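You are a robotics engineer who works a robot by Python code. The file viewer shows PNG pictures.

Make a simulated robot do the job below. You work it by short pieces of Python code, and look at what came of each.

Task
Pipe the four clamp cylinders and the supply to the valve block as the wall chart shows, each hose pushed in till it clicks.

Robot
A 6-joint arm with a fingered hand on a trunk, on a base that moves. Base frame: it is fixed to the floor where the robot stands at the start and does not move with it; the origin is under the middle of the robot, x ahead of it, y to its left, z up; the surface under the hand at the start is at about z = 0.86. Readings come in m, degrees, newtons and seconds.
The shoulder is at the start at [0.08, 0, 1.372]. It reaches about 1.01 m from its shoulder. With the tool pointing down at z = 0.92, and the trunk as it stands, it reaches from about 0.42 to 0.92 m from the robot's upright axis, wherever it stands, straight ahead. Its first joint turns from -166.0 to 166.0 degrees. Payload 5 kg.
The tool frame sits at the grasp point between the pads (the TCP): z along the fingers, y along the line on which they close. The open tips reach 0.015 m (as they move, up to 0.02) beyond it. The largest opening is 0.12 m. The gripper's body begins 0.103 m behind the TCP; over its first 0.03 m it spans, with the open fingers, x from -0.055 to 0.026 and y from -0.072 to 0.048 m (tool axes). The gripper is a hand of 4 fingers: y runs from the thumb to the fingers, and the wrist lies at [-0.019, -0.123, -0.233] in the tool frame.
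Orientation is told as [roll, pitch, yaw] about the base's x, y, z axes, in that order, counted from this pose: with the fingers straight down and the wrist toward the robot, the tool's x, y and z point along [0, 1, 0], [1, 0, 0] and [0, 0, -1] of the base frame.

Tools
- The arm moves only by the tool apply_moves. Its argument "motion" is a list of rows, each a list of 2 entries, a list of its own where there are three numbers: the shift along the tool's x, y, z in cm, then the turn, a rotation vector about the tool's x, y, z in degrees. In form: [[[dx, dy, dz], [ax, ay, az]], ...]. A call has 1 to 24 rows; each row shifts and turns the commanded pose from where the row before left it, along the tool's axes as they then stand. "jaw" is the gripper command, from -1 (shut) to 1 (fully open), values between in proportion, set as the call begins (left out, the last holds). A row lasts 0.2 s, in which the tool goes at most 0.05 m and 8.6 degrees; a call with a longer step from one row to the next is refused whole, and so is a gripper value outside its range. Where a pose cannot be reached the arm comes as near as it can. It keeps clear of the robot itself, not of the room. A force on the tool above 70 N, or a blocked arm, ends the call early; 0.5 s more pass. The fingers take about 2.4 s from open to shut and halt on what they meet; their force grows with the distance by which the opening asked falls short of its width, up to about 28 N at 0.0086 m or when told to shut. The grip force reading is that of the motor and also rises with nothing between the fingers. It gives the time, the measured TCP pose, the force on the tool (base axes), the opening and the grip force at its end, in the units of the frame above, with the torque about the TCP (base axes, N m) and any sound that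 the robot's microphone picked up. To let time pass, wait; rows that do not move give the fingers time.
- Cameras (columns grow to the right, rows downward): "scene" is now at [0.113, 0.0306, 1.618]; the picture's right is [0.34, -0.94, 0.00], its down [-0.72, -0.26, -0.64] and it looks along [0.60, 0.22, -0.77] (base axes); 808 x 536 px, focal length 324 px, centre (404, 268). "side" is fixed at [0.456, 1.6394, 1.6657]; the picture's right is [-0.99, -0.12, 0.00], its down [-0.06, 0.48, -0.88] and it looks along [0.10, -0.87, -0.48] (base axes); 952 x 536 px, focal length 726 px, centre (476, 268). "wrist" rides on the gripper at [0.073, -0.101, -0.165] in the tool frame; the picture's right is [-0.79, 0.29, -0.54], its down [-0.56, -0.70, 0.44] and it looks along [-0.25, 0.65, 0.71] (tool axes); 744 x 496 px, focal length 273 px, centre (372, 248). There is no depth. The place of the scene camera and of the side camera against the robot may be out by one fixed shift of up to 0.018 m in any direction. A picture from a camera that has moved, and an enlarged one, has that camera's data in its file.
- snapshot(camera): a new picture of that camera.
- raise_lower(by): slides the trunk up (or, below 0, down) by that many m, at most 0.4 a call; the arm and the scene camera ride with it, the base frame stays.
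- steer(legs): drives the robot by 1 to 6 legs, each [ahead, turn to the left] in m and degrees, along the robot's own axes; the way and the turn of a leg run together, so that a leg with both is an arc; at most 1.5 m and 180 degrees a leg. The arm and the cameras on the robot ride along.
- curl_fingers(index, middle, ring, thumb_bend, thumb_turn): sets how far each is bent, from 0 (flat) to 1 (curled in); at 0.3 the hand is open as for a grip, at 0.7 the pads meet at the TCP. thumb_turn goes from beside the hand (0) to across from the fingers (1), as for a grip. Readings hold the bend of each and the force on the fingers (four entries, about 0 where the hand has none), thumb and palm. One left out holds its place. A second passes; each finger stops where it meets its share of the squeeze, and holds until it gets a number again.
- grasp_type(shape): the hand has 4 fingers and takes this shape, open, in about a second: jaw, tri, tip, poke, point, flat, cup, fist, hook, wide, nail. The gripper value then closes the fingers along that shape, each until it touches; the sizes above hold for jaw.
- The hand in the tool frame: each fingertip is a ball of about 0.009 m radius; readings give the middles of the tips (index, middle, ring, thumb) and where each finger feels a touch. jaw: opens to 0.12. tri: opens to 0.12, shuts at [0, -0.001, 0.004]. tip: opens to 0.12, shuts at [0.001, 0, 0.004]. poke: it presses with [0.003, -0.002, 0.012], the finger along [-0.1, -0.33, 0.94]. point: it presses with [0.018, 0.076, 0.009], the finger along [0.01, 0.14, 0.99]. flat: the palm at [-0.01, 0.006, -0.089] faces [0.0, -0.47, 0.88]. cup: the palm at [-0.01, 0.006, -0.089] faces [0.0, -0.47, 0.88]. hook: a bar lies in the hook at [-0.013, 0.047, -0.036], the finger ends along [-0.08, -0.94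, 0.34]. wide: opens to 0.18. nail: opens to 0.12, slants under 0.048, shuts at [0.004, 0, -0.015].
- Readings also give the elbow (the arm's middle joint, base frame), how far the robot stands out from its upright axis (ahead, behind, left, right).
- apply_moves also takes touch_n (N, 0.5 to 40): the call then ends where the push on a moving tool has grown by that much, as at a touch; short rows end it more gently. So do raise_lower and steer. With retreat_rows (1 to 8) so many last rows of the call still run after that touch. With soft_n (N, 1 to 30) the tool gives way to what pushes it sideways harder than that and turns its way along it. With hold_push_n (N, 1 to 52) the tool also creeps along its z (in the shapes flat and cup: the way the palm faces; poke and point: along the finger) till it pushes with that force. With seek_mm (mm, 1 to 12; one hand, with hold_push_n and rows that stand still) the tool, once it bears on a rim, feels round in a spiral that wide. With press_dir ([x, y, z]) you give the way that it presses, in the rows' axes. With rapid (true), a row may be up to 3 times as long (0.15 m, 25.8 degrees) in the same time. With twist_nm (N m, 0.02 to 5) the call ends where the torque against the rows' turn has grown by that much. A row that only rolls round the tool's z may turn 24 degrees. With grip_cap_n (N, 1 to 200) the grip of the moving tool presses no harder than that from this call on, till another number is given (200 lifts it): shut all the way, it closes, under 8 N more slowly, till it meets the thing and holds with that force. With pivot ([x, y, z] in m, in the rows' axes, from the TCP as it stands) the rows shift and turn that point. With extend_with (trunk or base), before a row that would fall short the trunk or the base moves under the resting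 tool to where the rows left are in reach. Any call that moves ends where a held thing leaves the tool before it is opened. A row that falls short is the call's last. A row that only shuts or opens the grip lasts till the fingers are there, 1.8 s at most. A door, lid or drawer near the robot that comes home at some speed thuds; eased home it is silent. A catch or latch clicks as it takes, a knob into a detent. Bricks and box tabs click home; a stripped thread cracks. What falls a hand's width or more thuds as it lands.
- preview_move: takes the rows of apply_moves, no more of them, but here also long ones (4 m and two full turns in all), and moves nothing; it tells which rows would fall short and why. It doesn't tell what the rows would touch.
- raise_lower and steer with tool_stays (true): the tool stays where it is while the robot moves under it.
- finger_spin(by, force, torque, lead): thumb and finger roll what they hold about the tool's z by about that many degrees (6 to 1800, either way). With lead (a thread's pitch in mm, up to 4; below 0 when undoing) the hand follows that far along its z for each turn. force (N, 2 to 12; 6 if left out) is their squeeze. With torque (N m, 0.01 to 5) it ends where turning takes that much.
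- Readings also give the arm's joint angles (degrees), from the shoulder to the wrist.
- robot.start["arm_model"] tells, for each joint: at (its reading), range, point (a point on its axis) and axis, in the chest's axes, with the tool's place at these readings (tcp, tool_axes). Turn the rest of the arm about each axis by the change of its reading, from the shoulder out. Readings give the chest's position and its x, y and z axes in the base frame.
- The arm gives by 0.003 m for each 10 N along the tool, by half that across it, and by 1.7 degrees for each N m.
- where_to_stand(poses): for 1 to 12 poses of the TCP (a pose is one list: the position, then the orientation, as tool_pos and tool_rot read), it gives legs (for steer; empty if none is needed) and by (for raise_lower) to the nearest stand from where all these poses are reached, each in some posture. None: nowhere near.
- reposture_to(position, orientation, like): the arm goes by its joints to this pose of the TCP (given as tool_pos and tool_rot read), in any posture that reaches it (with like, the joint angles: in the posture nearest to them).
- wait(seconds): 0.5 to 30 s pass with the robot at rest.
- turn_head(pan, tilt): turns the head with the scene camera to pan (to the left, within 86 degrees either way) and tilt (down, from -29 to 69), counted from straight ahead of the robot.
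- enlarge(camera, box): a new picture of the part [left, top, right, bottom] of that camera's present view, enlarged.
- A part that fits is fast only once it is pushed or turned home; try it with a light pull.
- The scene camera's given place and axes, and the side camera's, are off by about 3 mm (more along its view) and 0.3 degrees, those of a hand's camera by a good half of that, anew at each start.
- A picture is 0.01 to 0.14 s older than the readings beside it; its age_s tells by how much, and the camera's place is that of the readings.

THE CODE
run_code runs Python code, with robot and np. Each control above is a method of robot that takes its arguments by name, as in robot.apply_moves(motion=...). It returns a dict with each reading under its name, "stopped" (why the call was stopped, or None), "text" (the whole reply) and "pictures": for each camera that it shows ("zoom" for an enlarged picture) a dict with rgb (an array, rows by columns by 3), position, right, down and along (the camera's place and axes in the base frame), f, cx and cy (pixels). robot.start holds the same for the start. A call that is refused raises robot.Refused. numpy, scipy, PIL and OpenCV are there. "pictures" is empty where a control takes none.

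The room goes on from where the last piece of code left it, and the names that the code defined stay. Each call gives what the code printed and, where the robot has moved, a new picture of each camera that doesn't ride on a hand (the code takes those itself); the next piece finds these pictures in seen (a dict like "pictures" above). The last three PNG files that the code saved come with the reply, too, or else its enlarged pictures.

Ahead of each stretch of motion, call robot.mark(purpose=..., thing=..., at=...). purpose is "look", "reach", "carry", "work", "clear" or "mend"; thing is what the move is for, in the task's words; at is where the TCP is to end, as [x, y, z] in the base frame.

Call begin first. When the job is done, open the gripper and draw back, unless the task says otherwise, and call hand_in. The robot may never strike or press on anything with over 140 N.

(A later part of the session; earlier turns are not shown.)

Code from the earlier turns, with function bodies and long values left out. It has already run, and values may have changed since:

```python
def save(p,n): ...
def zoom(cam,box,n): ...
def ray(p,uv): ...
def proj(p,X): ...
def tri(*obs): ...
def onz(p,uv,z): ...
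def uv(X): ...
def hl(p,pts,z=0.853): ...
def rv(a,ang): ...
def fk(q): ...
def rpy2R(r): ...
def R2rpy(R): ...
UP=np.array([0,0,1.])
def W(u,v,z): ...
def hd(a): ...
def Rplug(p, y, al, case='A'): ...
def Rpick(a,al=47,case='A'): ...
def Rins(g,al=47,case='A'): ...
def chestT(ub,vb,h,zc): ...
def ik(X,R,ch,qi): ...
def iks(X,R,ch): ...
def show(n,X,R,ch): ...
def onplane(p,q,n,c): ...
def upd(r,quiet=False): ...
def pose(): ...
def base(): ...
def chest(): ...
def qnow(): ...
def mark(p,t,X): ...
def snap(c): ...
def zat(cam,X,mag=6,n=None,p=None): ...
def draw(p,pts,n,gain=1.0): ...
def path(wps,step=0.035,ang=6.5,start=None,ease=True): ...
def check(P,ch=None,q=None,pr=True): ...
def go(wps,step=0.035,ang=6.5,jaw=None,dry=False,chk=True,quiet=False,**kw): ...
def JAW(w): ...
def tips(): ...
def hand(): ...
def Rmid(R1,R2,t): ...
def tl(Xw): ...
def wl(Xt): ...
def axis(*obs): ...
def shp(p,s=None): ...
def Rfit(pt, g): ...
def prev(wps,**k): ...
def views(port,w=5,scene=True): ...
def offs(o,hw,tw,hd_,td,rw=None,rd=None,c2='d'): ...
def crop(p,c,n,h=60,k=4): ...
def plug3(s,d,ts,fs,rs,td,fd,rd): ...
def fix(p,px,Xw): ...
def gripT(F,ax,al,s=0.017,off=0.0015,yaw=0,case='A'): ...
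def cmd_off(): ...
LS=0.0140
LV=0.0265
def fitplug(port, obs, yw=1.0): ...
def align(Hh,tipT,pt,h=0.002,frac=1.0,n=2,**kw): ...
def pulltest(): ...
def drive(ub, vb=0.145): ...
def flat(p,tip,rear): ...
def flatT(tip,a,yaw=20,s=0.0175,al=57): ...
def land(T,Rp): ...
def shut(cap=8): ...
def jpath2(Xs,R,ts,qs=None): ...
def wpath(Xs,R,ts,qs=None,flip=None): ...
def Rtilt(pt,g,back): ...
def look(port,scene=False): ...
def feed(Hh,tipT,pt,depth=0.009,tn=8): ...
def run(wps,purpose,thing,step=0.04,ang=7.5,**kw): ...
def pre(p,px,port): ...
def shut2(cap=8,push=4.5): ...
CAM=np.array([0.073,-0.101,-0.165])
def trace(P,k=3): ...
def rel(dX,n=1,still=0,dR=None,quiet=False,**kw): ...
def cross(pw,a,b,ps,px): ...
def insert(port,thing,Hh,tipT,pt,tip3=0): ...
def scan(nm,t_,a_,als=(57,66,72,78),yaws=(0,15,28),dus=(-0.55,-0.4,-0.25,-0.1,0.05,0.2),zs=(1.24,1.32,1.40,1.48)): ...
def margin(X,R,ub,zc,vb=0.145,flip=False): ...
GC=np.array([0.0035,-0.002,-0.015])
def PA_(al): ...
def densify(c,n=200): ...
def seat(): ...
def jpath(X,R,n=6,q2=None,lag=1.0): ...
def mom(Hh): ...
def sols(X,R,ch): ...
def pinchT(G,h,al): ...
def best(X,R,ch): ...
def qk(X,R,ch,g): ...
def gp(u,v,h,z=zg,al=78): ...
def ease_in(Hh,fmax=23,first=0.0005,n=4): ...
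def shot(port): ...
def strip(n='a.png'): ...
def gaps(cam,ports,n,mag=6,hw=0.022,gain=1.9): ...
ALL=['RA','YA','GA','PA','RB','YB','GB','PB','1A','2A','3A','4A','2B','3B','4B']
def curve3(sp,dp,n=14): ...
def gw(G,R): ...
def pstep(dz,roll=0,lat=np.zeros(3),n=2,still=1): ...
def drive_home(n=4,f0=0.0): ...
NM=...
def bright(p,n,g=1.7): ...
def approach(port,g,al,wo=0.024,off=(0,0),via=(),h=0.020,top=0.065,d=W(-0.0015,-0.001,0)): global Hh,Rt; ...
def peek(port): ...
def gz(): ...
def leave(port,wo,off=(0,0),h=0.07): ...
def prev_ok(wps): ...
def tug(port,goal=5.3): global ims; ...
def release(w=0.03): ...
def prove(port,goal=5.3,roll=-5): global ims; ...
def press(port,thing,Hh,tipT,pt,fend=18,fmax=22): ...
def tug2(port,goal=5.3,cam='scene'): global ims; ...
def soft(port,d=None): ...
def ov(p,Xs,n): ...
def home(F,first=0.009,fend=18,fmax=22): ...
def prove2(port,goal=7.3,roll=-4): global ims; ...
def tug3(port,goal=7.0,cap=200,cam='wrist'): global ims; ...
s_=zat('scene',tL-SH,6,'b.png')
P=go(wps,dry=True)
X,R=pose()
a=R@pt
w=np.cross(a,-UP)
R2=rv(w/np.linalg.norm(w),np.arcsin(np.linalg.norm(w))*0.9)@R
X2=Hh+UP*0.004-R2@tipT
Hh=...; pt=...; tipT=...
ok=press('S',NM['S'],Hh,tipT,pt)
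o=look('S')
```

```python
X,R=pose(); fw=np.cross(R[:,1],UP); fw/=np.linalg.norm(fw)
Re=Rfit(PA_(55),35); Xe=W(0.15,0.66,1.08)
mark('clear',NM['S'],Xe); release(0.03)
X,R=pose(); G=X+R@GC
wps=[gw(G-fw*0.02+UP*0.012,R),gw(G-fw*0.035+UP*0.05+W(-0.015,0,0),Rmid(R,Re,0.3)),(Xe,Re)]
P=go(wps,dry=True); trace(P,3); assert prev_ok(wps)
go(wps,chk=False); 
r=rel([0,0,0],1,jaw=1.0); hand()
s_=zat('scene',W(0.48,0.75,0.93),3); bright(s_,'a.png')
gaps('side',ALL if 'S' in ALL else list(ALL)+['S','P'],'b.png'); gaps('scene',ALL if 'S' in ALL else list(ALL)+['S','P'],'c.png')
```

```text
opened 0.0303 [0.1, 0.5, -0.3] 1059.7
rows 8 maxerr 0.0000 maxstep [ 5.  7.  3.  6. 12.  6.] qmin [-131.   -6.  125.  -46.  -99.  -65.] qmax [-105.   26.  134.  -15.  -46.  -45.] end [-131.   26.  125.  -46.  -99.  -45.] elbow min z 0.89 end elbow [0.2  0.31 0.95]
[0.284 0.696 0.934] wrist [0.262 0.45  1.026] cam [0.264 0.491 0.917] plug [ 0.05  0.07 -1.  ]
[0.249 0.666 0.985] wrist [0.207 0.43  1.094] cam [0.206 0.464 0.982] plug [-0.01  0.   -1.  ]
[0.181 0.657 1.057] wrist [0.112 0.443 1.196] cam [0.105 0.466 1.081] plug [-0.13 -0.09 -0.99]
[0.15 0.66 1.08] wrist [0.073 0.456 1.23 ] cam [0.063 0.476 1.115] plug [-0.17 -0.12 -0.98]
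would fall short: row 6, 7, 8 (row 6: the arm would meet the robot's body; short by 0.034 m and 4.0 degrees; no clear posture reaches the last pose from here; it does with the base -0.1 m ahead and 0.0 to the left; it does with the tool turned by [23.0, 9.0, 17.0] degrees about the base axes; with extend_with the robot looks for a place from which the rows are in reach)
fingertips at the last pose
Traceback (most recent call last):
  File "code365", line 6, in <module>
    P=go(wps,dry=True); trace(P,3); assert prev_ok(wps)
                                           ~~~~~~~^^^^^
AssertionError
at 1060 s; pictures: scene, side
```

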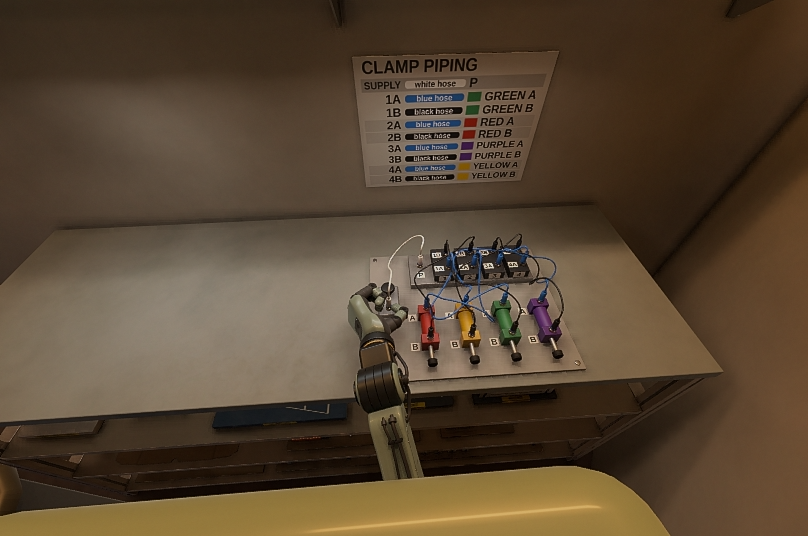

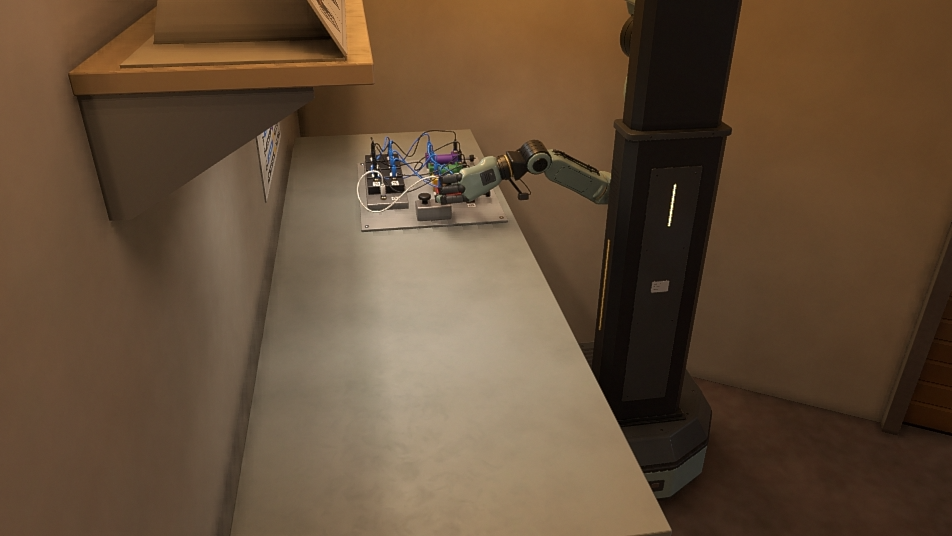

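```python
X,R=pose(); G=X+R@GC
Re=Rfit(PA_(72),65); Xe=W(0.215,0.675,1.13)
w1=[gw(G-fw*0.016+UP*0.012,R),gw(G-fw*0.028+UP*0.06+W(-0.008,0,0),R)]
wps=w1+[(Xe,Re)]
P=go(wps,dry=True); trace(P,3); assert prev_ok(wps)
mark('clear',NM['S'],Xe)
rows,P=path(wps,0.03,6.5); k=next(i for i,(x,_) in enumerate(P) if x[2]>X[2]+0.075)
upd(robot.apply_moves(motion=rows[:k]),True); upd(robot.apply_moves(motion=rows[k:]+[[[0,0,0],[0,0,0]]]*3,jaw=1.0)); hand()
A18=list(ALL) if 'S' in ALL else list(ALL)+['S','P']; print(A18)
s_=zat('scene',W(0.48,0.75,0.93),3); bright(s_,'a.png')
gaps('side',A18,'b.png'); gaps('scene',A18,'c.png')
```

```text
rows 9 maxerr 0.0000 maxstep [2. 4. 4. 3. 6. 3.] qmin [-110.   -6.  125.  -19.  -84.  -76.] qmax [-105.   16.  144.   -7.  -46.  -63.] end [-110.   16.  144.   -7.  -84.  -76.] elbow min z 0.89 end elbow [0.29 0.28 0.92]
[0.284 0.696 0.934] wrist [0.262 0.45  1.026] cam [0.264 0.491 0.917] plug [ 0.05  0.07 -1.  ]
[0.262 0.674 0.986] wrist [0.24  0.427 1.077] cam [0.242 0.469 0.968] plug [ 0.05  0.07 -1.  ]
[0.236 0.672 1.07 ] wrist [0.237 0.424 1.161] cam [0.236 0.466 1.052] plug [ 0.04  0.07 -1.  ]
[0.215 0.675 1.13 ] wrist [0.235 0.428 1.221] cam [0.231 0.47  1.112] plug [ 0.04  0.08 -1.  ]
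[0.215 0.675 1.13 ] wrist [0.235 0.428 1.221] cam [0.231 0.47  1.112] plug [ 0.04  0.08 -1.  ]
t 1063.0 uv [0.2165 0.6754 1.1298] F [1.0, 1.4, -0.3] T [0.01, 0.03, -0.05] open 0.1186 grip 0.1 ff [0.1, 0.0, 0.1, 0.0, 0.0, 0.1] q [-110.1, 15.5, 0.0, 144.2, -6.6, -84.0, -76.4] base [0.261 0.145 0.131 1.296] STOP: None []
tips [0.0, 0.0678, 0.0032] [-0.0005, -0.0695, 0.0036] touch None bend [0.3, 0.93, 0.95, 0.3, 0.97]
['RA', 'YA', 'GA', 'PA', 'RB', 'YB', 'GB', 'PB', '1A', '2A', '3A', '4A', '2B', '3B', '4B', 'S', 'P']
at 1063 s; pictures: scene, side, a.png, b.png, c.png
```

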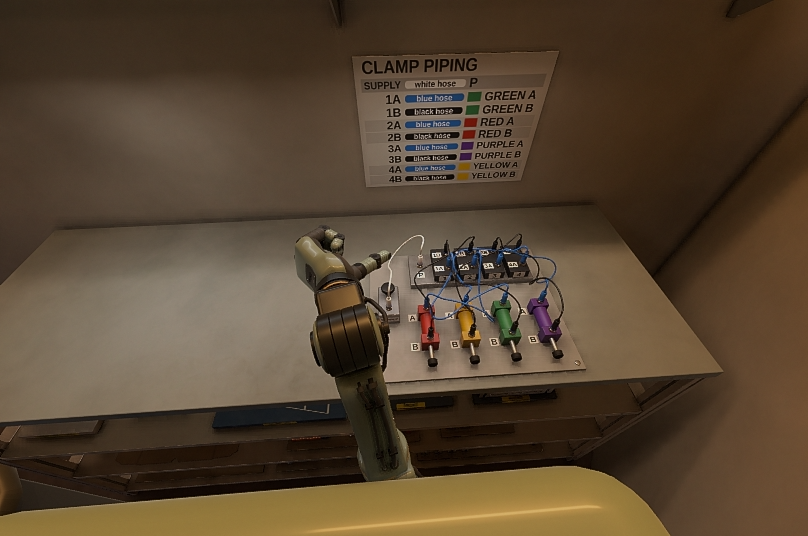

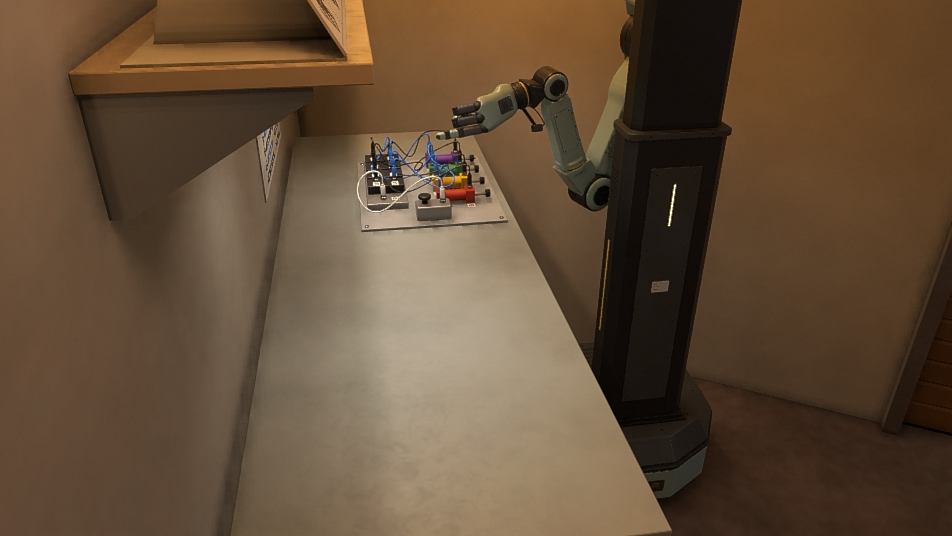

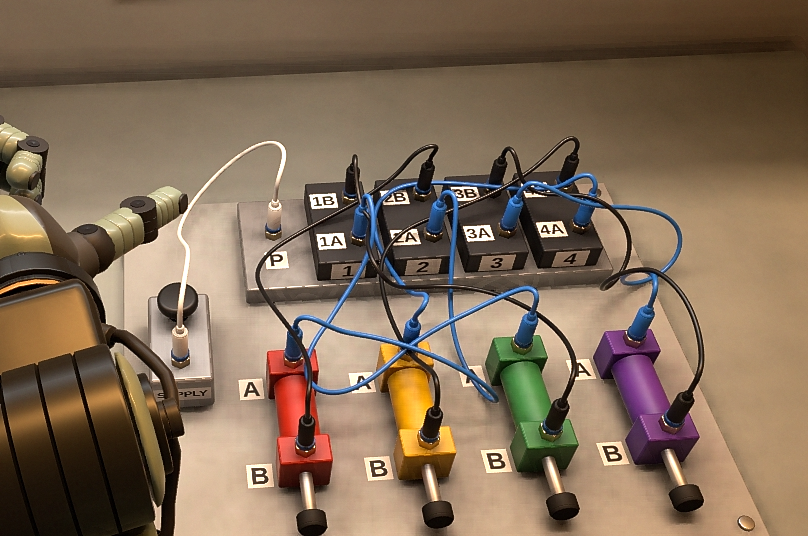

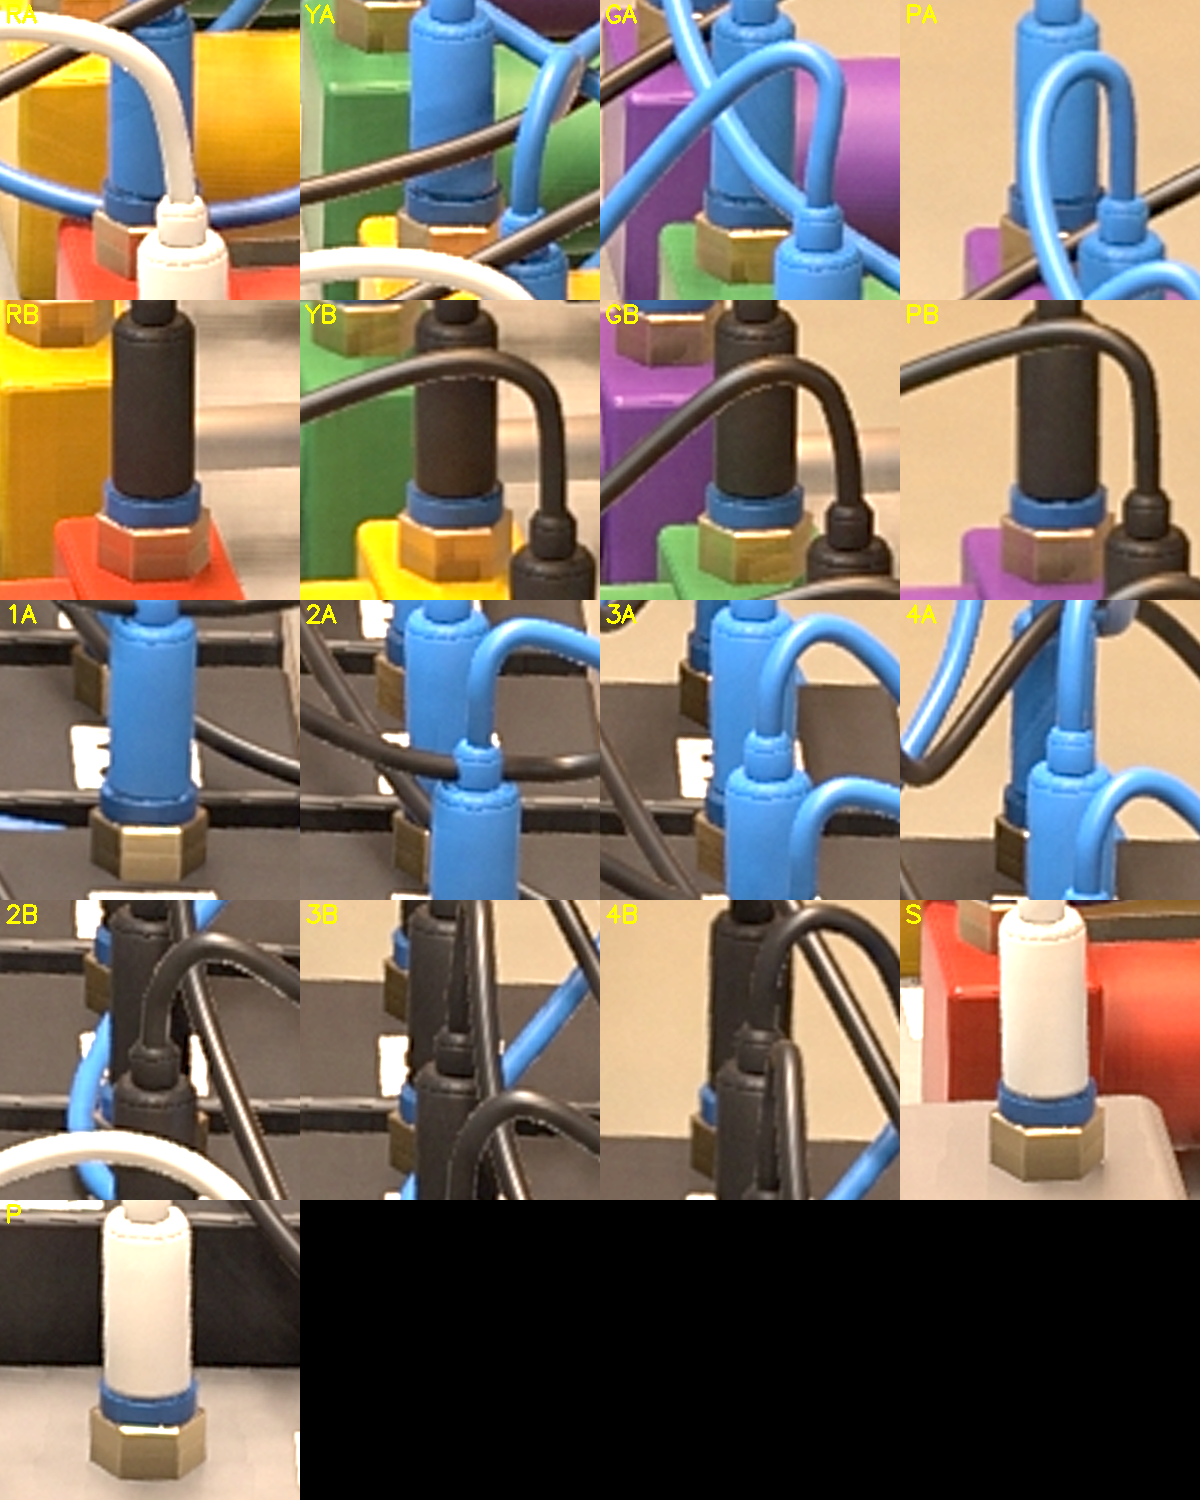

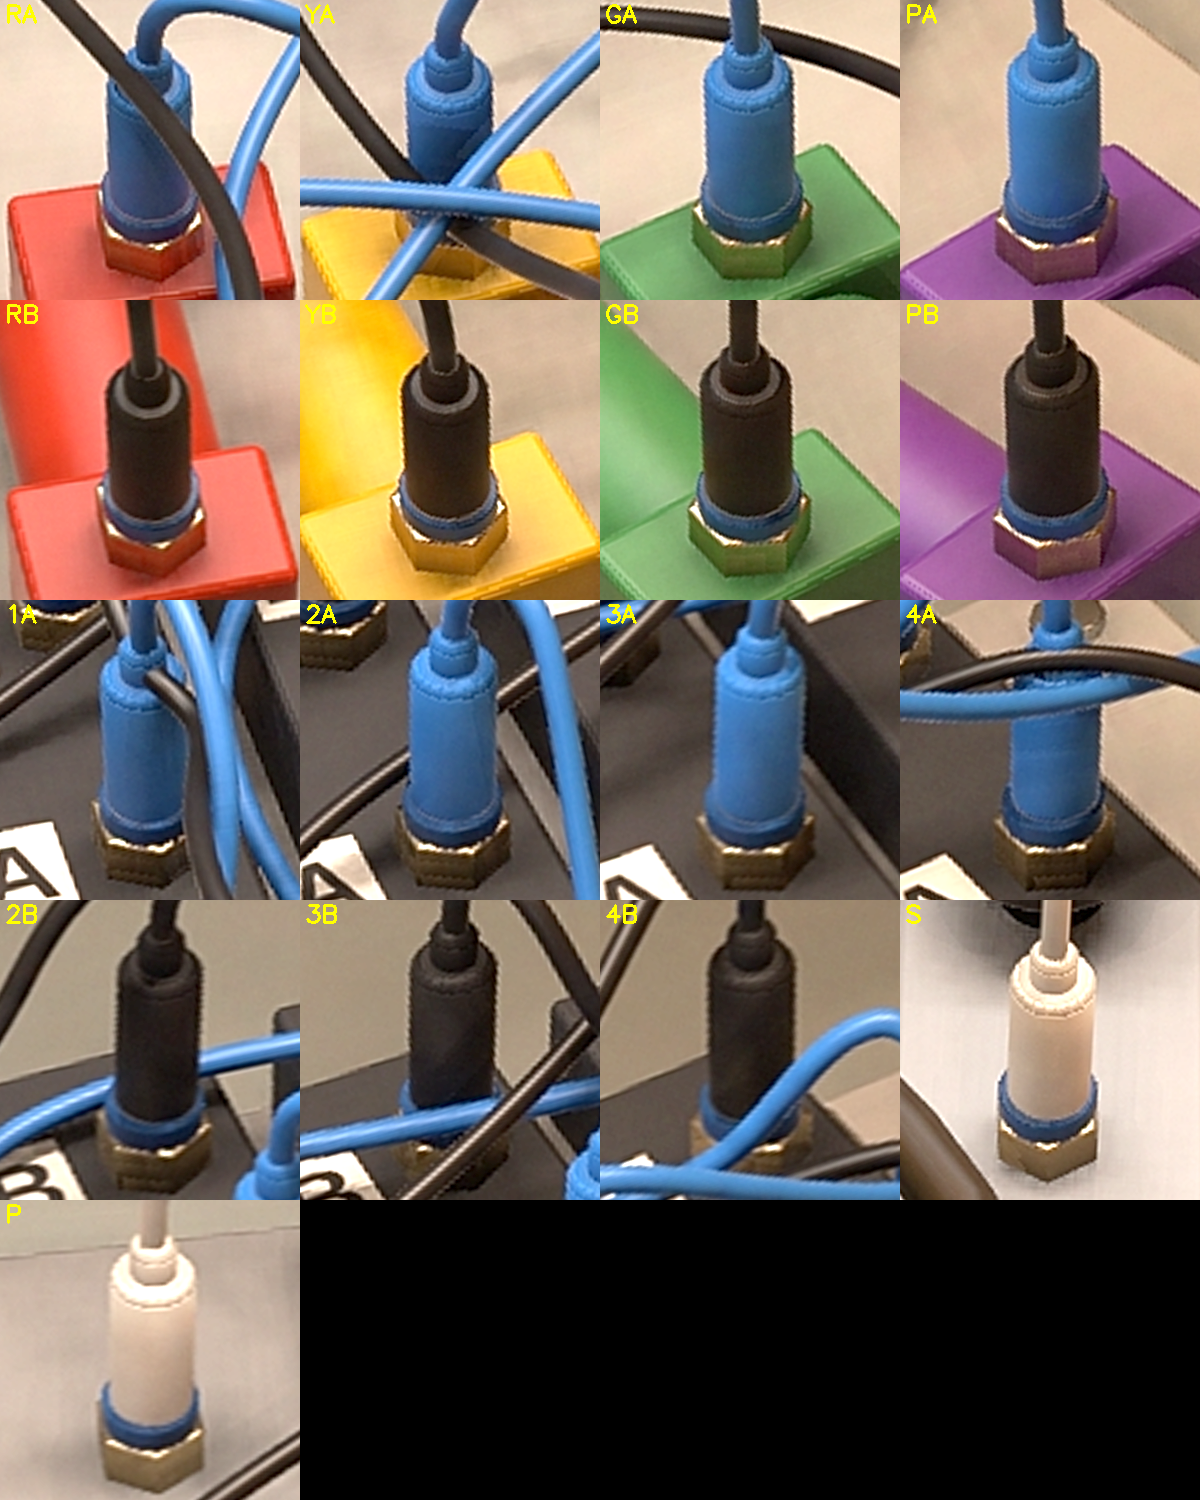

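```python
s_=zat('scene',W(0.46,0.80,0.94),6); bright(s_,'a.png')
gaps('side',['1B','1A','P','S'],'b.png')
z=robot.enlarge(camera='scene',box=[345,45,565,191])['pictures']['zoom']; bright(z,'c.png')
```

```text
at 1063 s; pictures: a.png, b.png, c.png
```

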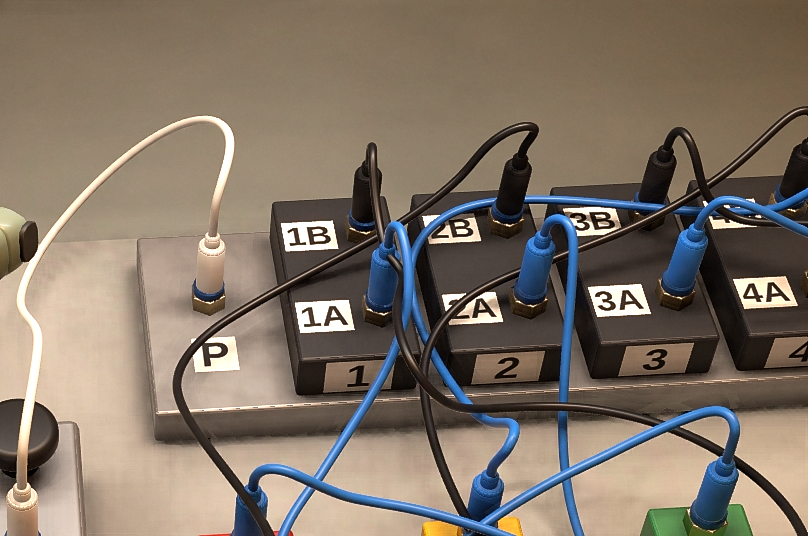

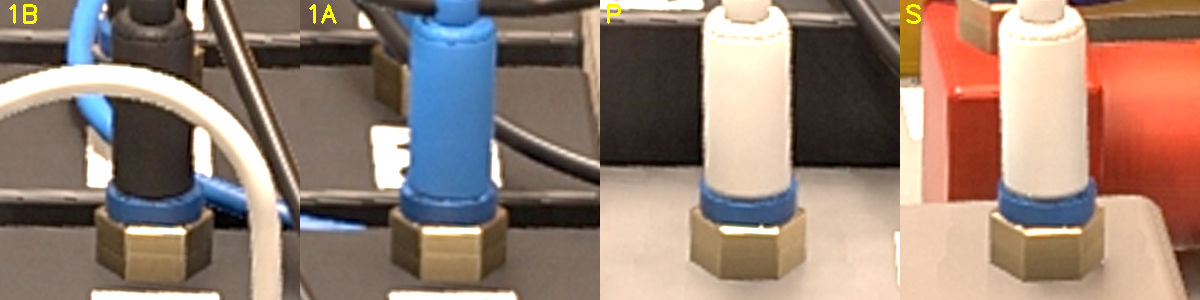

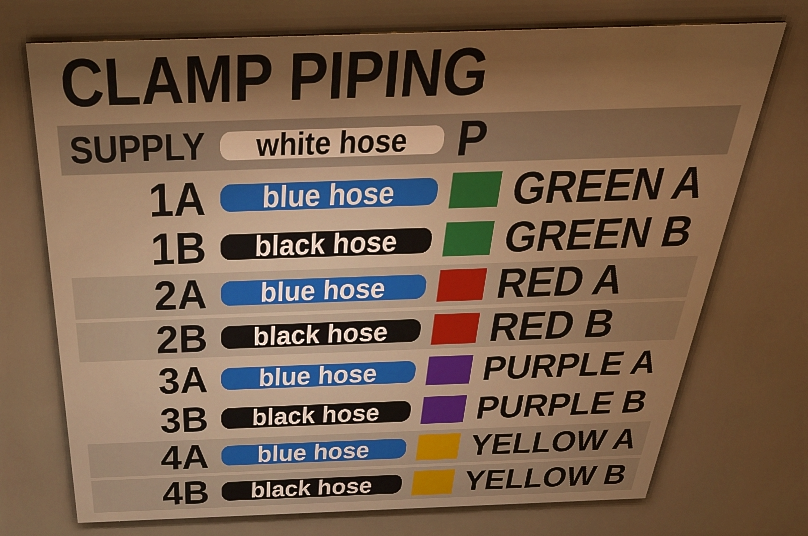

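Request:
hand_in()

```text
Handed in.
```

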